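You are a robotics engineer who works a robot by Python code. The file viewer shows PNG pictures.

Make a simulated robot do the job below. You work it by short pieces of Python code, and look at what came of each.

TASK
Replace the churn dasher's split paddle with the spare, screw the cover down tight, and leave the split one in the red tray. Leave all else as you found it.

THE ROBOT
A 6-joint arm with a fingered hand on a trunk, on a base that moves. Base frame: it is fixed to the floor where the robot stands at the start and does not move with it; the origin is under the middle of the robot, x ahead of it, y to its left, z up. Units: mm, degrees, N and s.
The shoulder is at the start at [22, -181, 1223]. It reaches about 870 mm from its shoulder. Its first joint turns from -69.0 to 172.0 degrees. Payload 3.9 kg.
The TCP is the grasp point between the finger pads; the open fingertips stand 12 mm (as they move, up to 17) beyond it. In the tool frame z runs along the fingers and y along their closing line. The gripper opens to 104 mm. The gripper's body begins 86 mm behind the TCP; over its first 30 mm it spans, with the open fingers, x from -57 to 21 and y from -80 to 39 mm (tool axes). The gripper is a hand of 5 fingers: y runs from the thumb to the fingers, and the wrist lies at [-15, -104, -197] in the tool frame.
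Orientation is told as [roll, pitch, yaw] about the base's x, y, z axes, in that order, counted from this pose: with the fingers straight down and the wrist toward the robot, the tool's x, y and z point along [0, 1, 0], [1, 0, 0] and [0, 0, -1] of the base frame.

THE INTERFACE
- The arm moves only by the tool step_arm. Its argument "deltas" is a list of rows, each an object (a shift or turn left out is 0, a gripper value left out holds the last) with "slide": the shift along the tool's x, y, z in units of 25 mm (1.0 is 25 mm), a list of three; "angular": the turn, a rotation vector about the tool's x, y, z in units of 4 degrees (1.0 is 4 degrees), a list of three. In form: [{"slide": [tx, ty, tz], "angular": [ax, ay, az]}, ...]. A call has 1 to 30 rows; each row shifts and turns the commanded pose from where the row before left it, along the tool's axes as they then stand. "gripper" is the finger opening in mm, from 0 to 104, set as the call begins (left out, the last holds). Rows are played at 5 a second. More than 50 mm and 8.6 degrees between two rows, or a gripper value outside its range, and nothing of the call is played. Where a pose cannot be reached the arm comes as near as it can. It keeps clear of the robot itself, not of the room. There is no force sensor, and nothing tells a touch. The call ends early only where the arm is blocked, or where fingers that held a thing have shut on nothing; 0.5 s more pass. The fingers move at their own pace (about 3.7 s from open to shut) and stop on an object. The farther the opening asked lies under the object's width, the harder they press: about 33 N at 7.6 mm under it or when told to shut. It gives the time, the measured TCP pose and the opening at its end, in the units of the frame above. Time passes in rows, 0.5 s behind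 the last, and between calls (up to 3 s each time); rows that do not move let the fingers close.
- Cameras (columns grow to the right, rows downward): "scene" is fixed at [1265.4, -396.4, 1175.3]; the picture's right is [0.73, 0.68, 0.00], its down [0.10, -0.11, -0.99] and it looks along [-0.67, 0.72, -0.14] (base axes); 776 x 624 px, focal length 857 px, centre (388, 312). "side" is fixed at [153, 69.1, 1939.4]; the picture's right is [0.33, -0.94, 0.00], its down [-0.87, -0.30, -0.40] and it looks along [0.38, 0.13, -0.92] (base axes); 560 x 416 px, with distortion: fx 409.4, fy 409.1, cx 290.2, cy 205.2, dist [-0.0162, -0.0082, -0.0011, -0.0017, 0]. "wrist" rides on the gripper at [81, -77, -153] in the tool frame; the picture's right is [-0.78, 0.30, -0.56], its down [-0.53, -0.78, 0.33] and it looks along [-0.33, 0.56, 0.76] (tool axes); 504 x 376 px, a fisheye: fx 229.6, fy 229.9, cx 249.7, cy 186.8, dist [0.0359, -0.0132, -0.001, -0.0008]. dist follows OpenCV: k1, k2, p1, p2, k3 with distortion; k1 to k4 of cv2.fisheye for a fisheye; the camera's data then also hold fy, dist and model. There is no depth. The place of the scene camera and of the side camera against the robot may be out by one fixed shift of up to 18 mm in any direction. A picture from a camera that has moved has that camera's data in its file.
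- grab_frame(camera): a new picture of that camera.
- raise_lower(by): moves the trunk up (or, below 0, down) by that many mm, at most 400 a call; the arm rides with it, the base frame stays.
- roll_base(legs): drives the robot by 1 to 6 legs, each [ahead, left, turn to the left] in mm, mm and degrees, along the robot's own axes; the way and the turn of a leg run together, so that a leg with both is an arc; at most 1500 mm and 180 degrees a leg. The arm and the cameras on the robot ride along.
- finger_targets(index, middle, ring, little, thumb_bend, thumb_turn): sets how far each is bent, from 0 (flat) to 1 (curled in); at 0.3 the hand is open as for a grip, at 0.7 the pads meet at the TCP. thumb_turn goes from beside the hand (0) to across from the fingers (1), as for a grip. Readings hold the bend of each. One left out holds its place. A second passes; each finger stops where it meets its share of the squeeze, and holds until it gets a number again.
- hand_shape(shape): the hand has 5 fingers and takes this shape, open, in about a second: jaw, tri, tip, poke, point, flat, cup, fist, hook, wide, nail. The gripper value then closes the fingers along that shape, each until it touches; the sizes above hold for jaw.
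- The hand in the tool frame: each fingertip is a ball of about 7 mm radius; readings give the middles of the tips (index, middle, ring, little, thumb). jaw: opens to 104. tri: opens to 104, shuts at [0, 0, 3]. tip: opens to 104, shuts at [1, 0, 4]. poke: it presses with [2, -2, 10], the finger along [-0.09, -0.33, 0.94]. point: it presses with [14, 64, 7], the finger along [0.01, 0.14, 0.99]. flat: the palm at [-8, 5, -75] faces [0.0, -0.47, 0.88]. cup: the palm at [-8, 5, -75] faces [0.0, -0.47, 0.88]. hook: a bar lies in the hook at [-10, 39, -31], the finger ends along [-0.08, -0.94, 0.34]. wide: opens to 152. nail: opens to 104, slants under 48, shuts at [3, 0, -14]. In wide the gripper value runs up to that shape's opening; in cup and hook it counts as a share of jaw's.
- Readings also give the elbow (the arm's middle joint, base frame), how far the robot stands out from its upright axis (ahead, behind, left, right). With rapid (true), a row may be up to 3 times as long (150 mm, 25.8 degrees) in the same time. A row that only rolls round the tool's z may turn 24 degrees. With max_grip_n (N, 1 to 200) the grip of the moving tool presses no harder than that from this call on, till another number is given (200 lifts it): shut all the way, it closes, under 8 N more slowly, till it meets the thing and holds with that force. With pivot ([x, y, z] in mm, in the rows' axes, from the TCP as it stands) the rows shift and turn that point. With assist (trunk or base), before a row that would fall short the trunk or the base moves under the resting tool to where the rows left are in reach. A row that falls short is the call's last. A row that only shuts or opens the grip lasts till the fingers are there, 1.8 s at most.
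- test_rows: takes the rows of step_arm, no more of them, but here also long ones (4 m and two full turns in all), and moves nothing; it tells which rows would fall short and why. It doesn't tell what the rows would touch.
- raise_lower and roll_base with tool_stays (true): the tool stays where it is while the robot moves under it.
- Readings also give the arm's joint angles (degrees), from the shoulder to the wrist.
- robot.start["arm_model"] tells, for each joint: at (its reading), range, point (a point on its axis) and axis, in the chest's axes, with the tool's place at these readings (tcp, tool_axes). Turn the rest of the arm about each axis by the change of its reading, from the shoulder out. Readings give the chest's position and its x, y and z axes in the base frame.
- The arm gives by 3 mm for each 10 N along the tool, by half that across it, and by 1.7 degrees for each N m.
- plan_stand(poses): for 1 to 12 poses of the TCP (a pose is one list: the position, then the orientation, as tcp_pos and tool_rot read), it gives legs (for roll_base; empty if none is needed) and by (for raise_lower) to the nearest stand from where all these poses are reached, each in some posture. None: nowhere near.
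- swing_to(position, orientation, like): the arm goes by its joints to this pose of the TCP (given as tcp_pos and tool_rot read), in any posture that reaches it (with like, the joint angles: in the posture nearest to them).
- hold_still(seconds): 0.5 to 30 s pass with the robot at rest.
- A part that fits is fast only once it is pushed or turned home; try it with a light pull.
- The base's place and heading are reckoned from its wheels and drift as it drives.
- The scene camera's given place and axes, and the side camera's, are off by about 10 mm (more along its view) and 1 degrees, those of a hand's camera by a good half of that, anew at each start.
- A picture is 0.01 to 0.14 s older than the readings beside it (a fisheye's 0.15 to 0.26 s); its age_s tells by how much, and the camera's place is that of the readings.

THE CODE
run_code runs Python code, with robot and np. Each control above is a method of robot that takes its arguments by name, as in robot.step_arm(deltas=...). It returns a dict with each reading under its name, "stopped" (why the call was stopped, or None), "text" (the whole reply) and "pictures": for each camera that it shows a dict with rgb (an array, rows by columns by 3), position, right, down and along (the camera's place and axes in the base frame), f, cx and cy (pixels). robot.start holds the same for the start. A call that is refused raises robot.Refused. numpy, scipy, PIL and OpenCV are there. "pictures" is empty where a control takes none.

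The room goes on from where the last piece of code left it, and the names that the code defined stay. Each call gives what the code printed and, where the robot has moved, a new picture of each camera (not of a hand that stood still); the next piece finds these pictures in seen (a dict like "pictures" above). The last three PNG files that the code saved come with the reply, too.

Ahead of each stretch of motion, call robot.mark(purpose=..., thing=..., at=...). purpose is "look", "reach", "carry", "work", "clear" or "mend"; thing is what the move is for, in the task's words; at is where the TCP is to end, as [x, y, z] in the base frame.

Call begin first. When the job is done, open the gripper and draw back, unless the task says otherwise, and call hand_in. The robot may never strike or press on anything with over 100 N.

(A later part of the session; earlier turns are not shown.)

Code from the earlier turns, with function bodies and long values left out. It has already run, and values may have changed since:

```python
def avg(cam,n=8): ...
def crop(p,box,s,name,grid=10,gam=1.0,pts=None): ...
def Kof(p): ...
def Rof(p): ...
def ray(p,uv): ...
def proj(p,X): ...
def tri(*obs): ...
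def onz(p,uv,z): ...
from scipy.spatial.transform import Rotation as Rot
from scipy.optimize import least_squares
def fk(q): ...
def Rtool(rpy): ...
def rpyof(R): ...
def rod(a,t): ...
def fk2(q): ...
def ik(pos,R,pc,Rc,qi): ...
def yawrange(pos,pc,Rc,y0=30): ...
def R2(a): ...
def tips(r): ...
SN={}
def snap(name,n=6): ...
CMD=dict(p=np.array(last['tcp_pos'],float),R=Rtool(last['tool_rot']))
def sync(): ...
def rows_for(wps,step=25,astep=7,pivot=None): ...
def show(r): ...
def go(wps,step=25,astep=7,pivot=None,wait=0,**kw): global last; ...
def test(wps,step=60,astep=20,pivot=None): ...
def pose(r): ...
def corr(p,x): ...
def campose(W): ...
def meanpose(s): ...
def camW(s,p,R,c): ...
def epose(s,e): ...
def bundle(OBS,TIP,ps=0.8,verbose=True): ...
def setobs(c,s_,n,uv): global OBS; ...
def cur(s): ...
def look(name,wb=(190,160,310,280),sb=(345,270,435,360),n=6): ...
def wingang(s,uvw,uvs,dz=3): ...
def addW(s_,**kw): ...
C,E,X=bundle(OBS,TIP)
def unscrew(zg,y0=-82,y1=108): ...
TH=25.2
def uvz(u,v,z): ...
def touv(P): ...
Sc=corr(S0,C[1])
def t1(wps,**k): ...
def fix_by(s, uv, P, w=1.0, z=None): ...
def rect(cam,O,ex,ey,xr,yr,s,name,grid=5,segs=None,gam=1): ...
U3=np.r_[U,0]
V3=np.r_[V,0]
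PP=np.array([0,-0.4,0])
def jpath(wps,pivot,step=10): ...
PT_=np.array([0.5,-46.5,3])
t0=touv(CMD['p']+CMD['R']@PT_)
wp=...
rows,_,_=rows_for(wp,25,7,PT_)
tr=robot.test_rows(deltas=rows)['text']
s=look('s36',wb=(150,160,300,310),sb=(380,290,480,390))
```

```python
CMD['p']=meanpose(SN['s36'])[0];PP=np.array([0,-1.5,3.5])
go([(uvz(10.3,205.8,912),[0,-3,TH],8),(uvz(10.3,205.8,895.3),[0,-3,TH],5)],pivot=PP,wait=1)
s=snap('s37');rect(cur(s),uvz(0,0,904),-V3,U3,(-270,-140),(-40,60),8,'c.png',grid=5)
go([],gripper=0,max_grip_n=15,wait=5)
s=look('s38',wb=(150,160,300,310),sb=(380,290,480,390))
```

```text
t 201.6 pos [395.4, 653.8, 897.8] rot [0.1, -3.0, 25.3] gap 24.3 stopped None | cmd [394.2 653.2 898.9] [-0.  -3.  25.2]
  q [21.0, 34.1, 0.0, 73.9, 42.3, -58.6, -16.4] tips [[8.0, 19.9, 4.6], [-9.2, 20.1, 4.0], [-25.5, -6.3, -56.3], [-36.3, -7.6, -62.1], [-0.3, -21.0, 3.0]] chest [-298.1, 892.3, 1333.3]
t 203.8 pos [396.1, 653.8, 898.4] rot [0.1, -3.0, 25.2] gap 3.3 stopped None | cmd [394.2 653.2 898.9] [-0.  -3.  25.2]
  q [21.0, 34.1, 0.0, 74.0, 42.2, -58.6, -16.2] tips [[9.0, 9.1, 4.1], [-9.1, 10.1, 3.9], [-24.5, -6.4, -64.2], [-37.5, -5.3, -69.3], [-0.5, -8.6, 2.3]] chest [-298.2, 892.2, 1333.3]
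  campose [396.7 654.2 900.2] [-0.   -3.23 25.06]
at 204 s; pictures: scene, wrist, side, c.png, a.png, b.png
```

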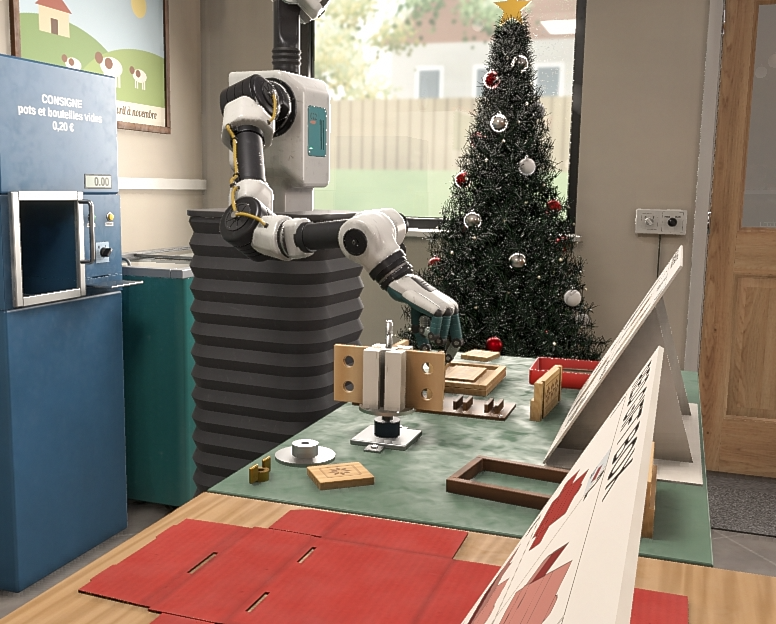

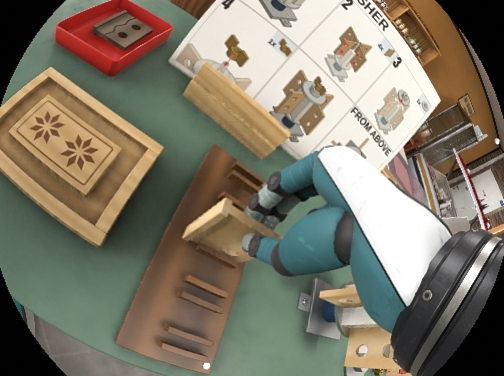

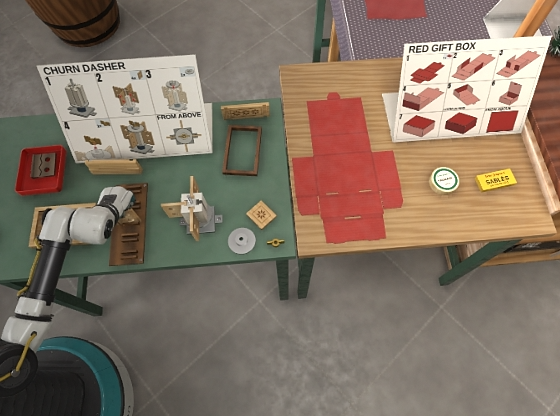

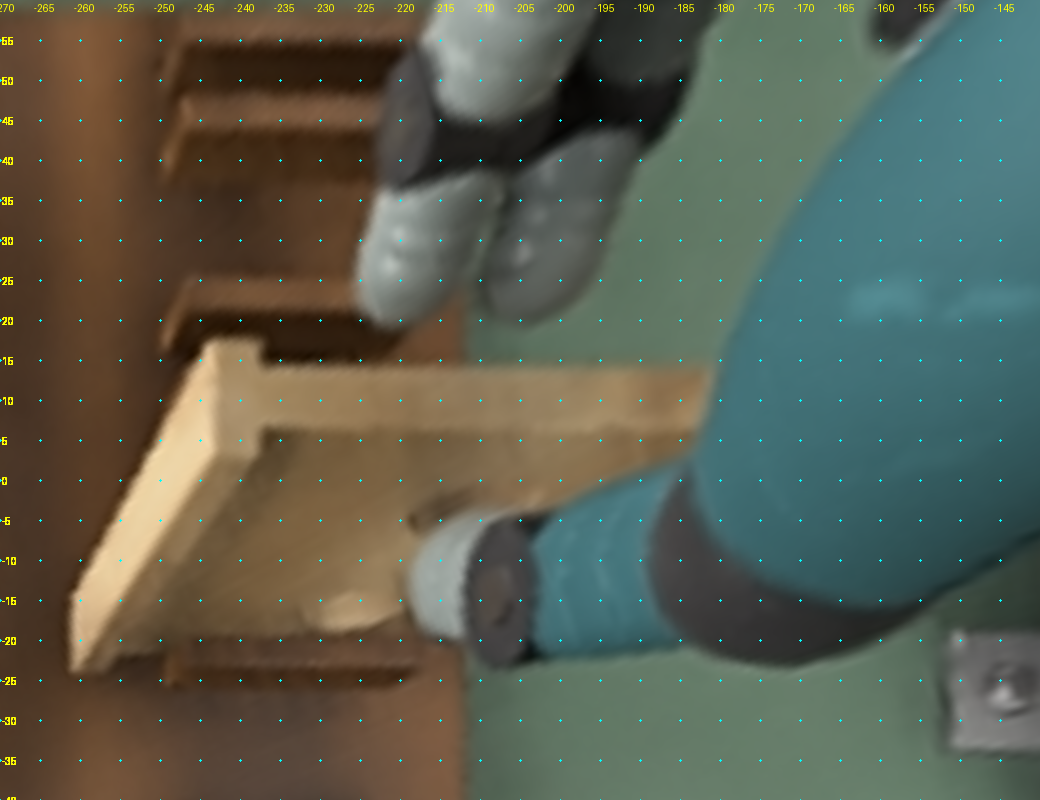

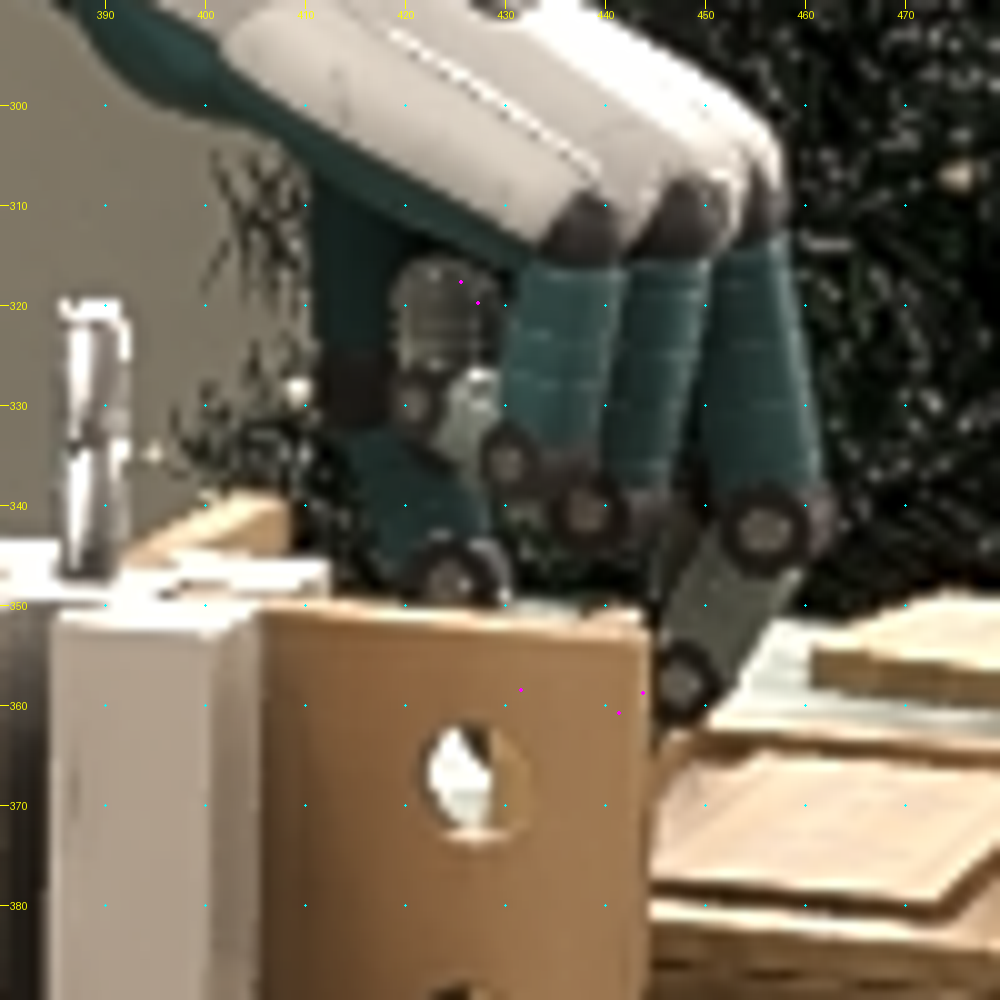

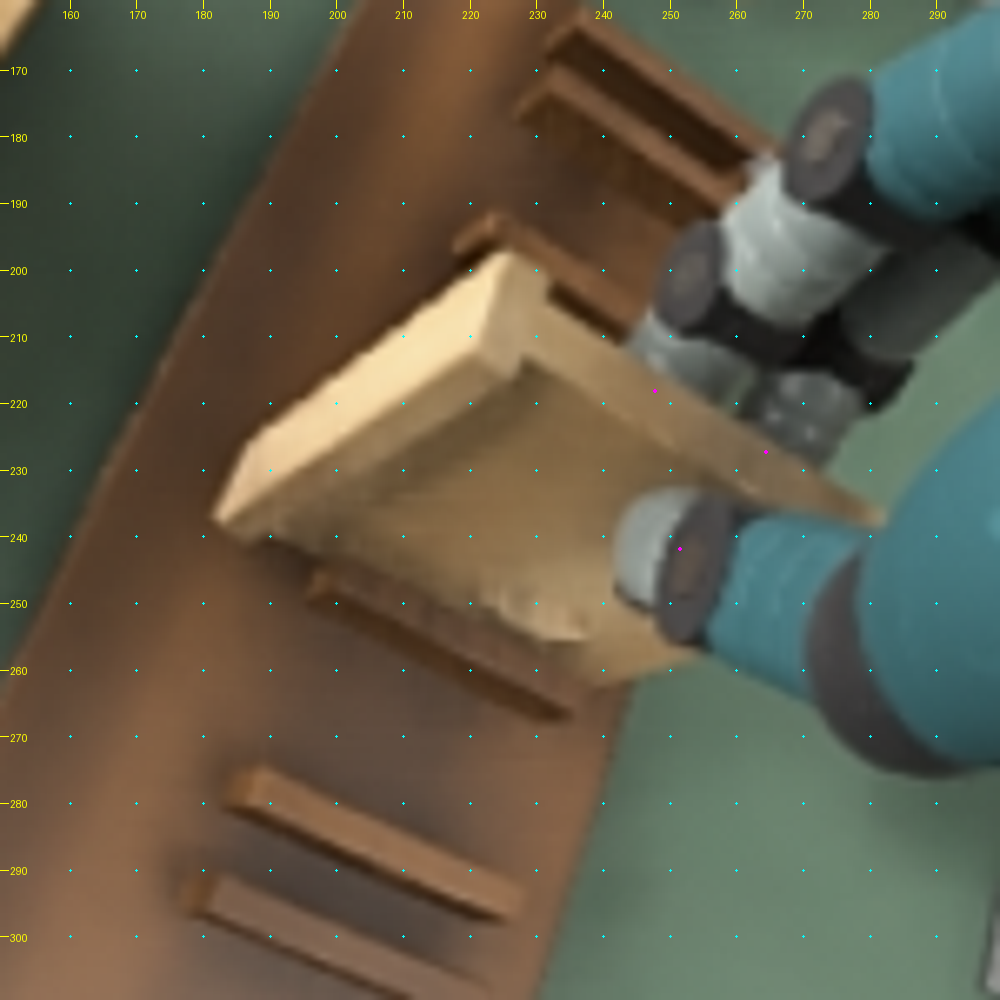

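```python
robot.mark(purpose='carry',thing='spare paddle (to the empty slot)',at=uvz(0,-48,1035))
go([(uvz(10.8,205.8,925),[0,-3,TH],6),(uvz(10,230,1000),[0,-3,TH],20),(uvz(5,295,1085),[0,-3,TH],22)],pivot=PP)
last=robot.roll_base(legs=[[31,-348.6,0]]);show(last);print(last['robot x, y, heading'])
last=robot.hold_still(seconds=0.5);sync();show(last)
s=look('s39',wb=(110,160,290,310),sb=(325,230,455,360))
rect(cur(s),uvz(0,0,949.5),-V3,U3,(-90,90),(-90,90),7,'c.png',grid=10)
```

```text
t 207.9 pos [351.8, 732.8, 1087.3] rot [0.1, -3.1, 25.2] gap 3.3 stopped None | cmd [ 351.4  731.7 1088.6] [-0.  -3.  25.2]
  q [25.6, 35.8, 0.0, 106.9, 37.6, -88.8, 5.8] tips [[9.0, 9.1, 4.1], [-9.1, 10.1, 3.9], [-24.8, -5.2, -65.4], [-37.5, -5.3, -69.3], [-0.5, -8.6, 2.3]] chest [-297.2, 893.7, 1334.3]
t 211.1 pos [504.6, 416.0, 1087.4] rot [0.1, -3.0, 25.3] gap 3.5 stopped None | cmd [ 351.4  731.7 1088.6] [-0.  -3.  25.2]
  q [25.6, 35.7, 0.0, 106.8, 37.5, -88.8, 5.8] tips [[7.9, 9.7, 3.4], [-9.1, 10.1, 3.9], [-24.8, -5.2, -65.4], [-37.5, -5.3, -69.3], [-0.5, -8.6, 2.3]] chest [-145.9, 575.2, 1333.7]
[-121.2, 589.7, 20.2]
t 211.6 pos [504.2, 415.2, 1087.0] rot [0.2, -3.0, 25.3] gap 3.5 stopped None | cmd [ 504.2  415.2 1087. ] [ 0.2 -3.  25.3]
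  q [25.6, 35.8, 0.0, 106.7, 37.6, -88.7, 5.7] tips [[7.9, 9.7, 3.4], [-9.1, 10.1, 3.9], [-24.8, -5.2, -65.4], [-37.5, -5.3, -69.3], [-0.5, -8.6, 2.3]] chest [-147.4, 575.7, 1334.7]
  campose [ 504.2  416.6 1087. ] [ 0.07 -3.14 25.25]
at 212 s; pictures: scene, wrist, side, a.png, b.png, c.png
```

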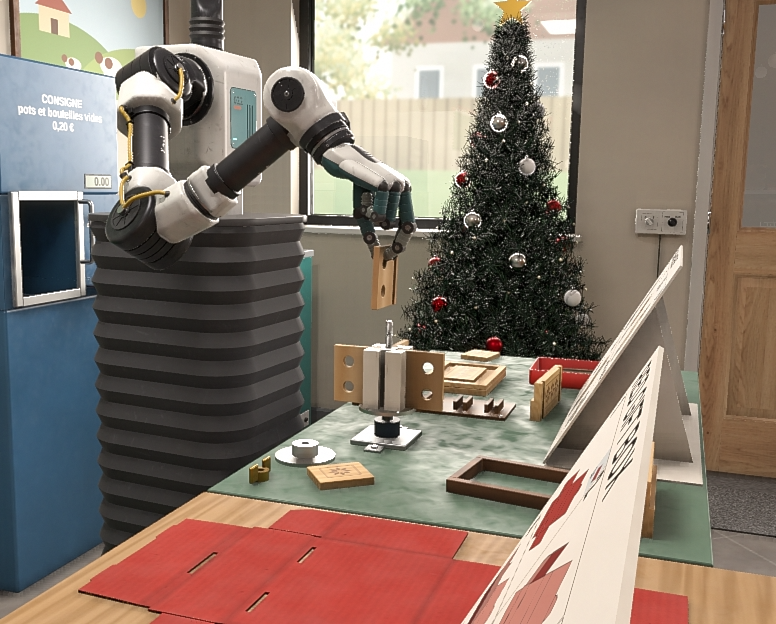

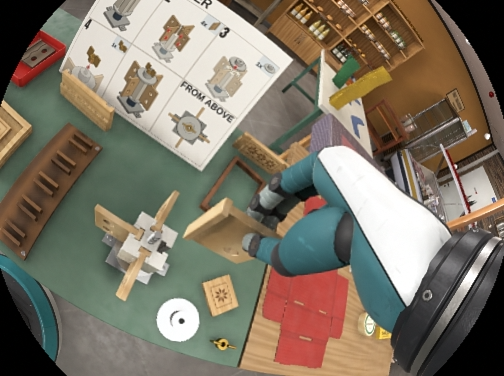

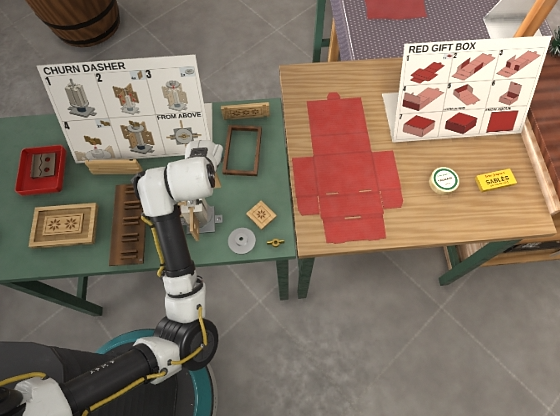

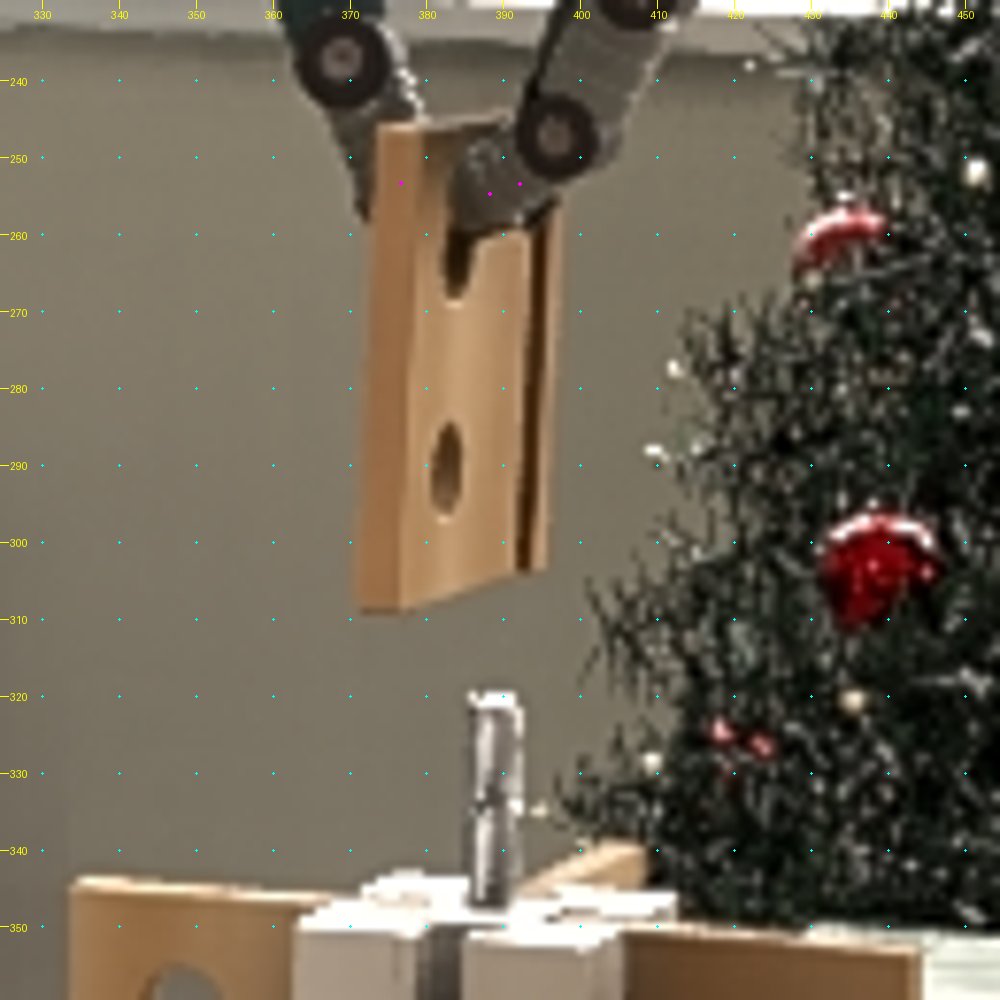

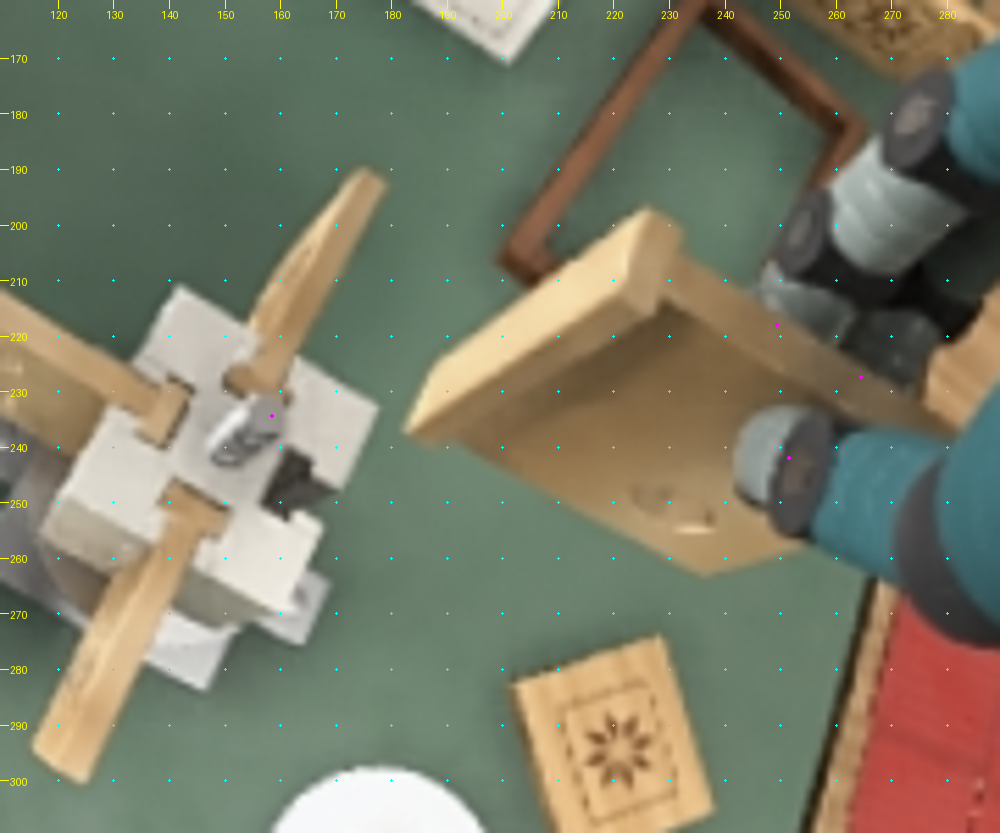

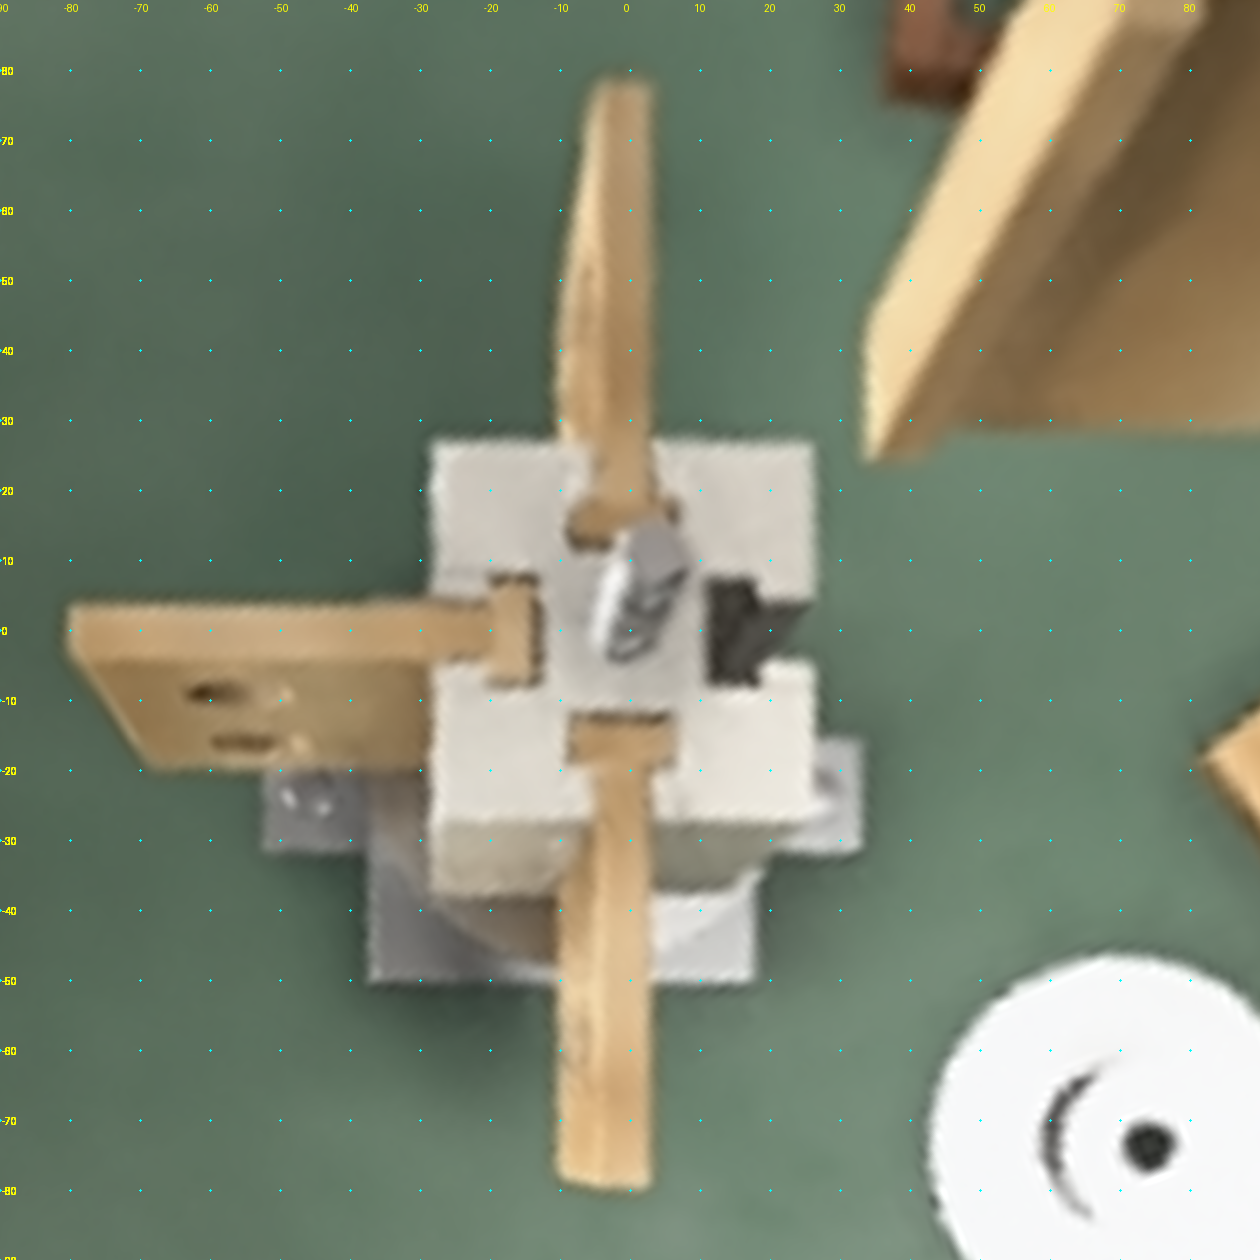

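```python
from scipy.ndimage import map_coordinates
def edgefind(img,uv,nn,rad):
    ts=np.arange(-rad,rad+.01,.1);Pq=uv[:,None,:]+ts[None,:,None]*nn[:,None,:];tt=np.c_[-nn[:,1],nn[:,0]]
    def smp(Q): return np.stack([map_coordinates(img[...,c],[Q[...,1],Q[...,0]],order=1) for c in range(3)],-1)
    g=sum(smp(Pq+.6*nn[:,None,:]+k*tt[:,None,:])-smp(Pq-.6*nn[:,None,:]+k*tt[:,None,:]) for k in(-1,-.5,0,.5,1))/5
    m=np.linalg.norm(g,axis=-1);i=(m*np.exp(-.5*(ts/(rad*1.2))**2)).argmax(1);out=[]
    for k,j in enumerate(i):
        sel=(np.abs(ts-ts[j])<.9);w=np.clip(m[k]-.6*m[k,j],0,None)*sel;out.append((w*ts).sum()/max(w.sum(),1e-9))
    return np.array(out),m[np.arange(len(i)),i]
def track(groups,x0,prior,rads=(3,2,1.4,1.2),draw=None):
    # groups: list of (img, fn(x, pts)->uv, segs)
    x=np.array(x0,float);G=[]
    for img,fn,segs in groups:
        Pp=[];Dd=[];I=[]
        for k,(a,b) in enumerate(segs):
            a=np.array(a,float);b=np.array(b,float);L=np.linalg.norm(np.diff(fn(x,np.array([a,b])),axis=0));n=max(2,int(L/1.5))
            for t in (np.arange(n)+.5)/n:Pp.append(a+(b-a)*t);Dd.append((b-a)*.01);I.append(k)
        G.append((np.asarray(img,float),fn,np.array(Pp),np.array(Dd),np.array(I)))
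    for rad in rads:
        M=[]
        for img,fn,Pp,Dd,I in G:
            uv=fn(x,Pp);t=fn(x,Pp+Dd)-uv;t/=np.linalg.norm(t,axis=1,keepdims=True);nn=np.c_[-t[:,1],t[:,0]]
            o,m=edgefind(img,uv,nn,rad);M.append((uv+o[:,None]*nn,nn,np.clip(m/30,0,1)))
        def f(y): return np.concatenate([((g[1](y,g[2])-m[0])*m[1]).sum(1)*m[2]/.4 for g,m in zip(G,M)]+[(y-x0)/prior])
        x=least_squares(f,x,loss='soft_l1').x
    for g,m in zip(G,M):
        e=((g[1](x,g[2])-m[0])*m[1]).sum(1);print('   seg res',[round(float(np.median(e[g[4]==k])),2) for k in range(g[4].max()+1)])
    return x,[g[1](x,g[2]) for g in G]
ZH=949.5;HB=np.array([U3,V3,[0,0,1]]).T;HO=np.array(uvz(0,0,ZH))
def Wd(Q): return HO+np.array(Q)@HB.T   # hub frame (u,v,z from hub top) -> base
hh=27.3
HUBW=[((hh,8,0),(hh,26,0)),((hh,-26,0),(hh,-9,0)),((-hh,26,0),(-hh,11,0)),((-hh,-7,0),(-hh,-26,0)),((26,hh,0),(7,hh,0)),((-7,hh,0),(-26,hh,0)),((-26,-hh,0),(-7,-hh,0))]
HUBW2=[((7,-hh,0),(26,-hh,0))]
PADSW=[((35,-3.9,0),(76,-3.9,0)),((-76,-3.9,0),(-35,-3.9,0)),((3.9,35,0),(3.9,76,0))]
def fit_hand(s,segs,x0=np.zeros(4)):
    p,R=meanpose(s)
    ps=lambda x:(p+HB@x[:3],Rot.from_euler('z',x[3],degrees=True).as_matrix()@R)
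    x,uv=track([(s['W']['rgb'],lambda x,Q:proj(camW(s,*ps(x),C[0]),Wd(Q)),segs)],np.array(x0,float),np.array([5,5,.4,.15]))
    print('hand corr (u,v,z,yaw)',x.round(2));s['tp']=ps(x);return uv[0]
La,Lr,Tb,Tr,Hh=67.3,6,3.75,7.2,80
PW=[((0,Tr,3),(0,Tr,77)),((0,-Tr+1.5,0),(0,Tr-1.5,0)),((0,-Tr,3),(0,-Tr,77)),((0,-Tr+1.5,Hh),(0,Tr-1.5,Hh)),((La-2,-Tb,0),(14,-Tb,0)),((La,-Tb,24),(La,-Tb,3)),((10,Tb,Hh),(55,Tb,Hh))]
PS=[((La,-Tb,3),(La,-Tb,60)),((La,Tb,3),(La,Tb,60)),((0,Tr,60),(0,Tr,3)),((10,Tb,0),(La-3,Tb,0)),((Lr,Tb,3),(Lr,Tb,60)),((La,-2,Hh),(La,2,Hh))]
def padpose(x): # x: u,v,z of the root's inner bottom middle (hub frame), rotation vector in degrees
    return x[:3],Rot.from_rotvec(np.radians(x[3:6])).as_matrix()@np.array([[0,-1,0],[1,0,0],[0,0,1.]]).T
def padpts(x,Q): o,R=padpose(x);return o+np.array(Q)@R.T
# scene camera offset on the hub
s=SN['s39']
HS=[((-4.6,-hh,-8),(-4.6,-hh,-70)),((4.6,-hh,-70),(4.6,-hh,-8)),((-hh,-hh,-8),(-hh,-hh,-70)),((hh,-hh,-70),(hh,-hh,-8)),((-79.6,-3.75,-70),(-79.6,-3.75,-8)),((79.6,3.75,-8),(79.6,3.75,-70)),((-75,-3.75,-80),(-45,-3.75,-80)),((45,-3.75,-80),(75,-3.75,-80))]
SO,uvs=track([(s['S']['rgb'],lambda x,Q:proj(Sc,Wd(Q))+x,HS)],np.zeros(2),np.array([3,3.]),rads=(1.5,1.2));print('scene off',SO)
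def fit_pad(s,x0,pw=PW,ps=PS):
    cw=camW(s,*s['tp'],C[0])
    x,uv=track([(s['W']['rgb'],lambda x,Q:proj(cw,Wd(padpts(x,Q))),pw),(s['S']['rgb'],lambda x,Q:proj(Sc,Wd(padpts(x,Q)))+SO,ps)],np.array(x0,float),np.array([10,10,10,5,5,5.]))
    print('paddle',x.round(2));return x,uv
uh=fit_hand(s,HUBW+HUBW2+PADSW);print(touv(s['tp'][0]))
xp,uv=fit_pad(s,[10,-21,62,0,1,0])
crop(s['W'],(110,180,290,305),7,'b.png',pts=np.r_[uh,uv[0]],grid=0);crop(s['S'],(325,235,455,420),6,'a.png',pts=np.r_[uvs[0],uv[1]],grid=0)
```

```text
seg res [-0.17, 0.15, 0.23, -0.03, -0.31, -0.37, 0.5, -0.37]
scene off [-0.12980829  0.07829765]
   seg res [0.06, 0.2, 0.21, 0.15, -0.07, 0.01, -0.05, -0.06, -0.03, 0.05, 0.07]
hand corr (u,v,z,yaw) [ 0.05 -0.99  0.41 -0.01]
[  10.1  -56.8 1087.4]
   seg res [0.13, -0.34, 0.01, -0.36, 0.07, 0.2, -0.14]
   seg res [-0.09, -0.18, -0.75, -0.15, -0.78, 1.07]
paddle [  7.77 -19.74  65.62  -0.22   2.27   0.94]
at 212 s; pictures: b.png, a.png
```

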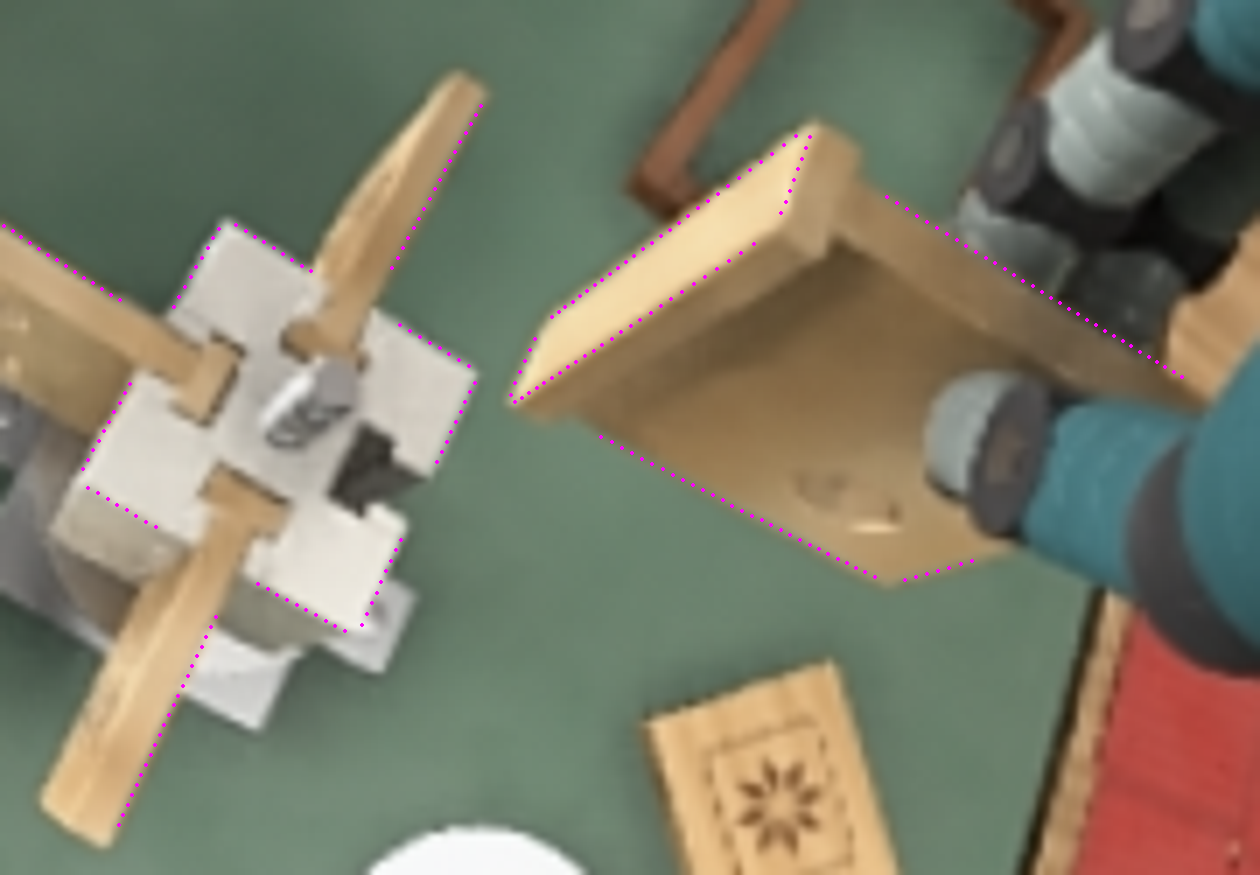

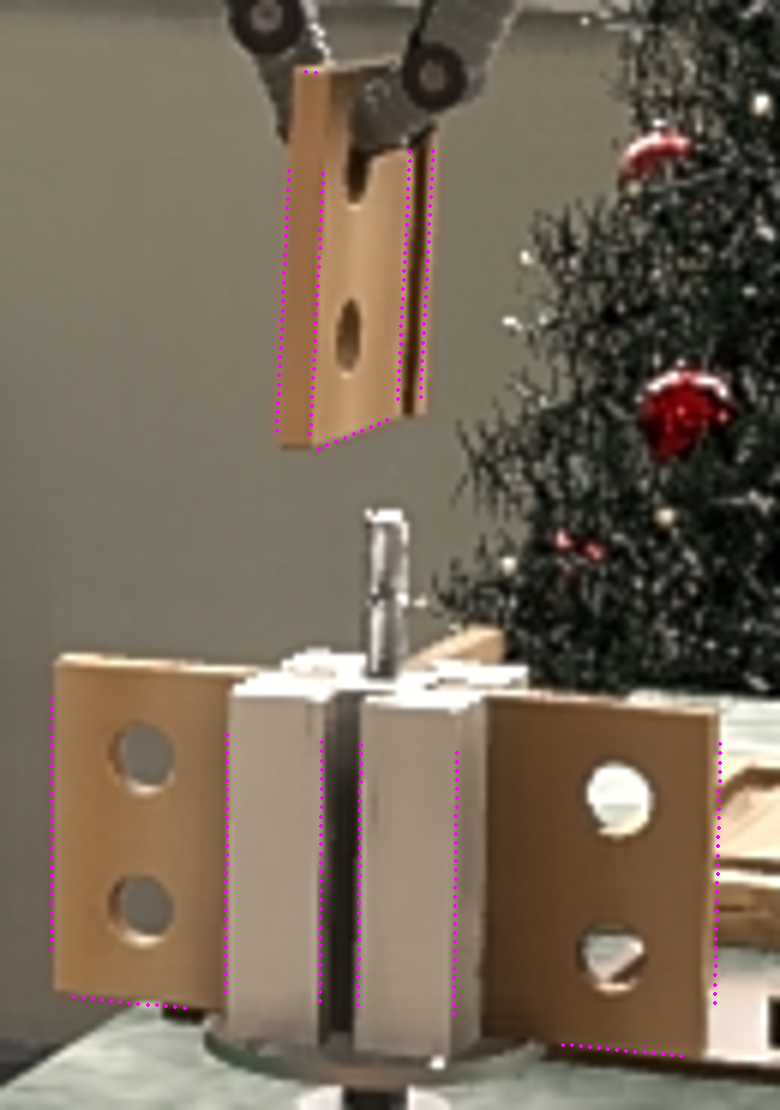

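```python
def deform(Q,d):
    Q=np.array(Q,float).copy();a=Q[:,0].copy()
    Q[:,0]=np.where(a>Lr+.5,a*(1+d[0]/La),a*(1+d[4]/Lr));Q[:,2]*=1+d[1]/Hh
    Q[:,1]=np.where(a<Lr-.5,Q[:,1]*(1+d[2]/Tr),Q[:,1]*(1+d[3]/Tb));return Q
def fit_pad(s,x0,pw=PW,ps=PS,d0=np.zeros(5),dp=1.5,usec='WS'):
    cw=camW(s,*s['tp'],C[0]);g=[]
    if 'W' in usec:g.append((s['W']['rgb'],lambda x,Q:proj(cw,Wd(padpts(x,deform(Q,x[6:])))),pw))
    if 'S' in usec:g.append((s['S']['rgb'],lambda x,Q:proj(Sc,Wd(padpts(x,deform(Q,x[6:]))))+SO,ps))
    x,uv=track(g,np.r_[x0,d0].astype(float),np.r_[10,10,10,5,5,5.,[dp]*5])
    print('paddle',x.round(2));return x,uv
xp,uv=fit_pad(SN['s39'],[8,-21,63,0,2,0])
fit_hand(SN['s31'],HUBW+PADSW);print(touv(SN['s31']['tp'][0]));x31,uv31=fit_pad(SN['s31'],[-3,-13,10,0,3,0])
crop(SN['s39']['W'],(175,190,290,270),11,'b.png',pts=uv[0],grid=0);crop(SN['s39']['S'],(360,240,410,315),14,'a.png',pts=uv[1],grid=0)
```

```text
seg res [0.25, -0.46, 0.0, -0.46, -0.04, 0.36, -0.06]
   seg res [-0.11, -0.13, -0.24, 0.19, -0.0, 0.68]
paddle [  7.26 -19.53  65.98  -0.25   2.19   1.3   -0.29   0.15  -0.26   0.04  -5.2 ]
   seg res [0.11, 0.26, 0.28, 0.19, -0.37, -0.88, -0.14, -0.17, -0.01, 0.06]
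hand corr (u,v,z,yaw) [ 0.46  0.44 -0.08  0.16]
[   1.1  -48.1 1034. ]
   seg res [0.06, 0.42, -0.09, 0.0, 0.01, 0.67, 0.01]
   seg res [-0.04, -0.14, -0.25, 0.11, 0.04, -0.01]
paddle [ -4.96 -13.43  10.48  -0.73   3.07   0.49  -1.83  -1.24   0.08   0.02 -15.41]
at 212 s; pictures: b.png, a.png
```

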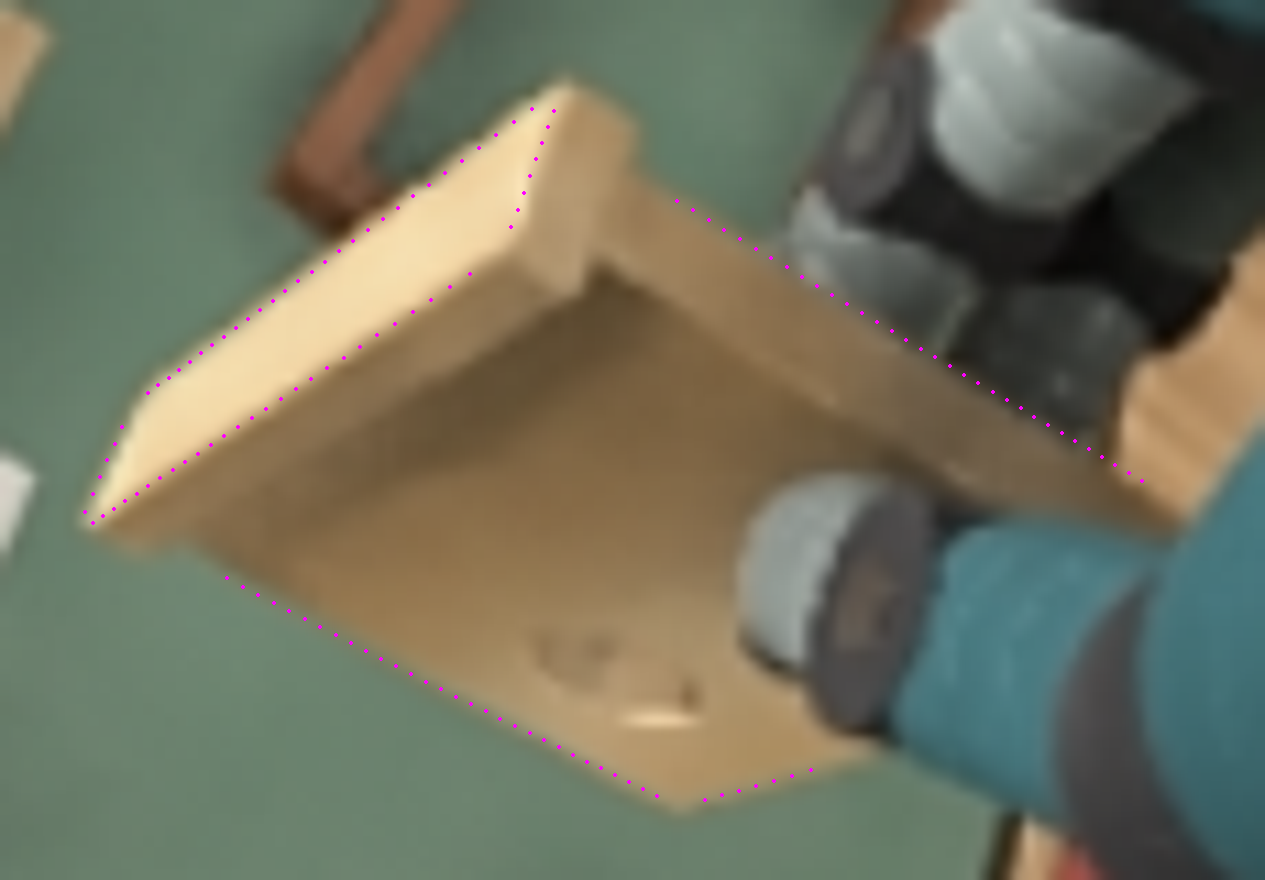

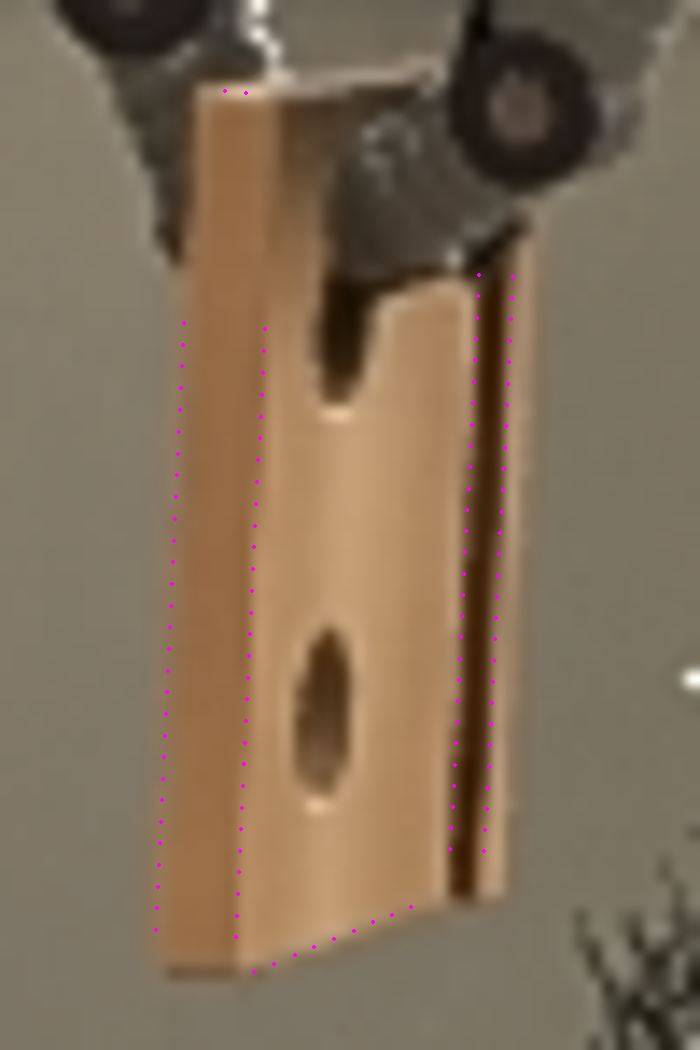

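```python
def deform(Q,d):
    Q=np.array(Q,float).copy();a=Q[:,0].copy()
    Q[:,0]=np.where(a>Lr+.5,a*(1+d[0]/La),a*(1+d[4]/Lr));Q[:,2]*=1+d[1]/Hh
    Q[:,1]=np.where((a<Lr-.5)|(np.abs(Q[:,1])>Tb+1),Q[:,1]*(1+d[2]/Tr),Q[:,1]*(1+d[3]/Tb));return Q
PS=[((La,-Tb,3),(La,-Tb,60)),((La,Tb,3),(La,Tb,60)),((Lr,Tr,60),(Lr,Tr,3)),((10,Tb,0),(La-3,Tb,0)),((Lr,Tb,3),(Lr,Tb,60))]
PW=PW[:7]+[((10,-Tb,Hh),(28,-Tb,Hh)),((Lr,-Tr,45),(Lr,-Tr,76))]
for uc in('WS','W','S'):
    print(uc);xp,uv=fit_pad(SN['s39'],[9,-20,64,0,2,0],PW,PS,dp=.5,usec=uc)
    x31,uv31=fit_pad(SN['s31'],[-3,-13,10,0,3,0],PW,PS,dp=.5,usec=uc)
xp,uv=fit_pad(SN['s39'],[9,-20,64,0,2,0],PW,PS,dp=.5)
crop(SN['s39']['W'],(175,190,290,270),11,'b.png',pts=uv[0],grid=0);crop(SN['s39']['S'],(360,240,410,315),14,'a.png',pts=uv[1],grid=0)
```

```text
WS
   seg res [0.13, -0.01, -0.03, -0.27, -0.01, 0.07, -0.03, -0.46, -0.02]
   seg res [-0.22, 0.03, -0.12, -0.09, -0.13]
paddle [  8.44 -19.97  66.1    0.03   2.63   0.18  -0.56  -1.96   0.25   0.29  -0.25]
   seg res [-0.11, 0.29, 0.04, -0.03, 0.09, 0.36, -0.02, -0.07, -0.09]
   seg res [-0.19, 0.16, 0.08, -0.21, -0.06]
paddle [ -4.22 -13.83  10.59  -0.6    3.38  -0.06  -1.88  -3.24   0.56   0.31  -0.32]
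W
   seg res [0.03, 0.07, 0.02, -0.27, -0.01, 0.02, 0.0, -0.44, 0.01]
paddle [  9.7  -20.7   63.17  -0.25   2.13  -0.2   -0.02  -0.02   0.56   0.32  -0.28]
   seg res [-0.02, 0.29, -0.07, -0.08, 0.01, -0.02, -0.02, 0.21, 0.02]
paddle [ -7.46 -11.35  20.47  -2.04   0.54  -0.59   0.22  -0.08  -0.05  -0.02  -0.74]
S
   seg res [0.01, -0.01, -0.02, 0.01, 0.01]
paddle [  8.74 -19.23  65.49  -1.09   2.13   0.06  -0.     0.    -0.3    0.07   0.  ]
   seg res [-0.01, 0.15, -0.13, 0.05, 0.04]
paddle [ -2.74 -12.51  11.99  -2.19   2.51   1.14  -0.01   0.    -0.8    2.44   0.01]
   seg res [0.13, -0.01, -0.03, -0.27, -0.01, 0.07, -0.03, -0.46, -0.02]
   seg res [-0.22, 0.03, -0.12, -0.09, -0.13]
paddle [  8.44 -19.97  66.1    0.03   2.63   0.18  -0.56  -1.96   0.25   0.29  -0.25]
at 212 s; pictures: b.png, a.png
```

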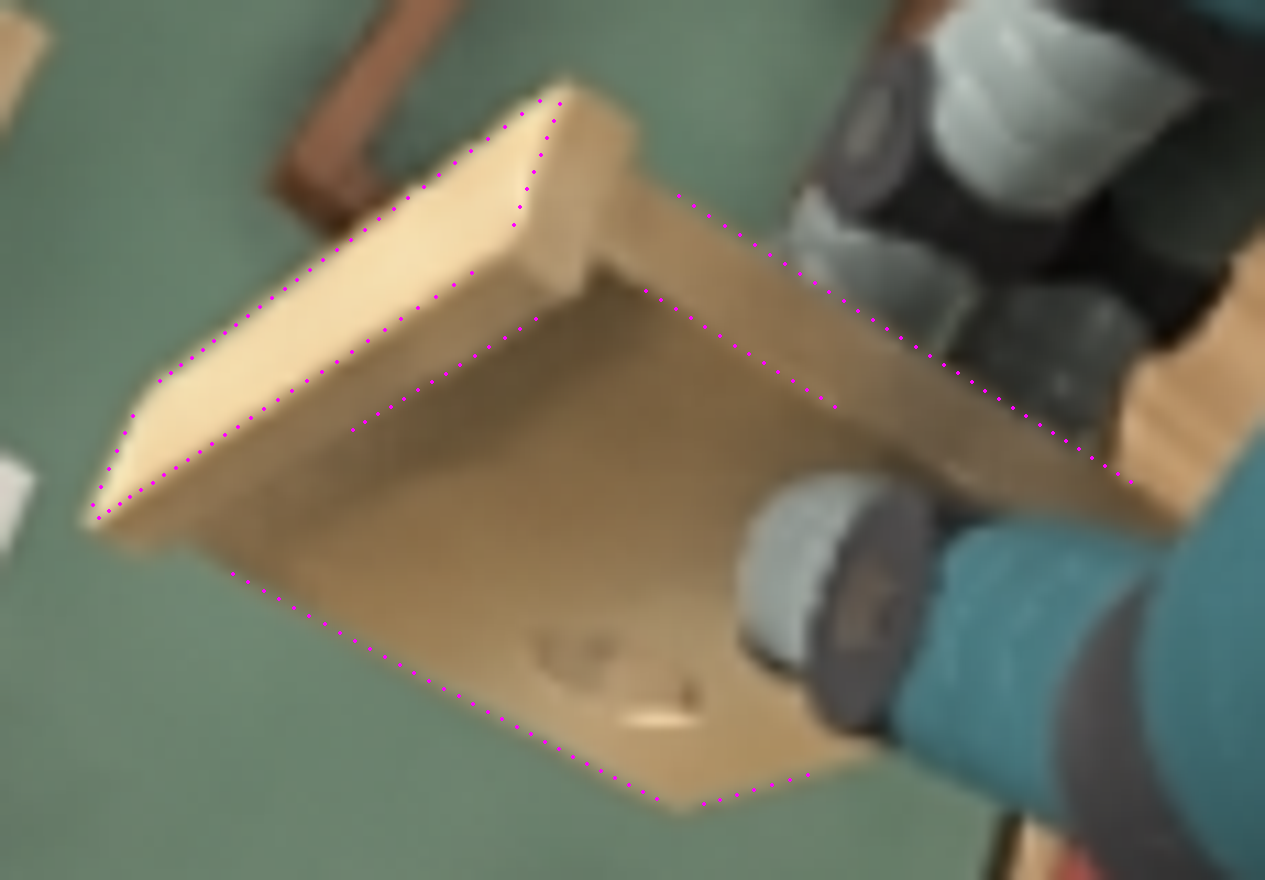

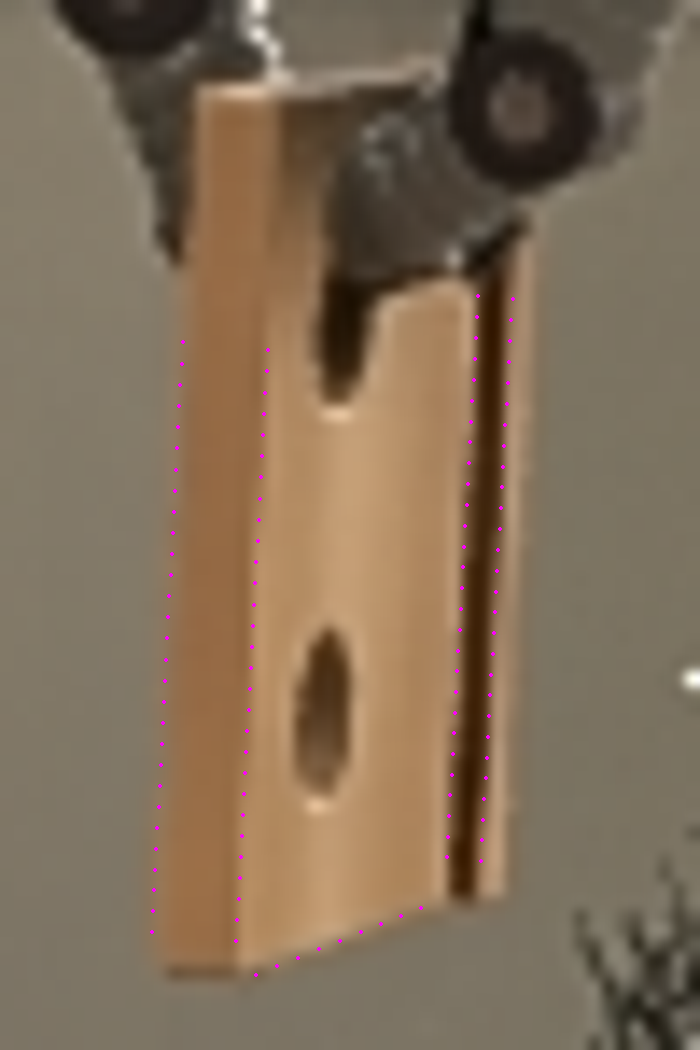

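```python
def padplan(s,x,gain=1.0):
    p,R=s['tp'];CMD['p'],CMD['R']=p.copy(),R.copy()
    piv=R.T@(Wd(x[:3])-p);Rn=Rot.from_rotvec(-gain*np.radians(HB@np.array(x[3:6]))).as_matrix()@R
    print('pivot',piv.round(1),rpyof(Rn).round(2));return piv,Rn
piv,Rn=padplan(SN['s39'],np.array([8.8,-20.2,65,0,2.2,0]))
go([(Wd([0,-14,44]),Rn,8),(Wd([0,-12.7,6]),Rn,7)],pivot=piv,wait=3)
s=snap('s40',8);uh=fit_hand(s,HUBW+PADSW);print(touv(s['tp'][0]),touv(CMD['p']))
for uc in('W','S','WS'):xp,uv=fit_pad(s,[0,-12.7,6,0,0,0],PW,PS,d0=np.array([0,0,.2,.25,-.2]),dp=.4,usec=uc)
crop(s['W'],(140,180,290,280),9,'b.png',pts=np.r_[uh,uv[0]],grid=0);crop(s['S'],(350,285,415,375),12,'a.png',pts=np.r_[uv[1],uvs[0]],grid=0)
rect(camW(s,*s['tp'],C[0]),uvz(0,0,949.5),-V3,U3,(-32,48),(-32,32),15,'c.png')
```

```text
pivot [36.4 -5.2 72.8] [ 0.13 -5.27 25.26]
t 214.1 pos [490.6, 417.5, 1029.2] rot [0.0, -5.2, 25.3] gap 3.6 stopped None | cmd [ 491.   416.9 1028.4] [ 0.1 -5.3 25.3]
  q [15.5, 35.4, 0.0, 108.2, 35.0, -77.9, 6.1] tips [[7.9, 9.7, 3.4], [-9.1, 10.1, 3.9], [-24.8, -5.2, -65.4], [-37.5, -5.3, -69.3], [-1.9, -7.7, 2.6]] chest [-147.7, 575.6, 1334.7]
   seg res [0.05, 0.13, 0.42, 0.19, -0.39, -0.65, -0.2, -0.15, 0.01, 0.15]
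hand corr (u,v,z,yaw) [-1.12 -1.87  0.03 -0.13]
[  -2.5  -49.7 1029.2] [  -1.5  -49.3 1028.4]
   seg res [0.04, 0.24, -0.04, -0.37, -0.1, -0.0, -0.01, -0.38, -0.02]
paddle [ -0.96 -13.82   5.51  -0.37  -0.08   0.66   0.03  -0.04   0.53   0.22  -0.39]
   seg res [-0.01, 0.01, -0.02, -0.03, -0.03]
paddle [  2.38 -11.71   2.36  -5.23  -2.07  -2.17  -0.     0.    -3.05   0.33  -0.2 ]
   seg res [0.1, 0.18, -0.09, -0.37, -0.01, 0.26, -0.07, -0.32, -0.01]
   seg res [-0.13, -0.03, -0.07, -0.19, -0.12]
paddle [ -0.84 -13.9    4.87  -0.23   0.16   1.02   0.09  -0.25   0.33   0.29  -0.26]
at 214 s; pictures: scene, wrist, side, b.png, a.png, c.png
```

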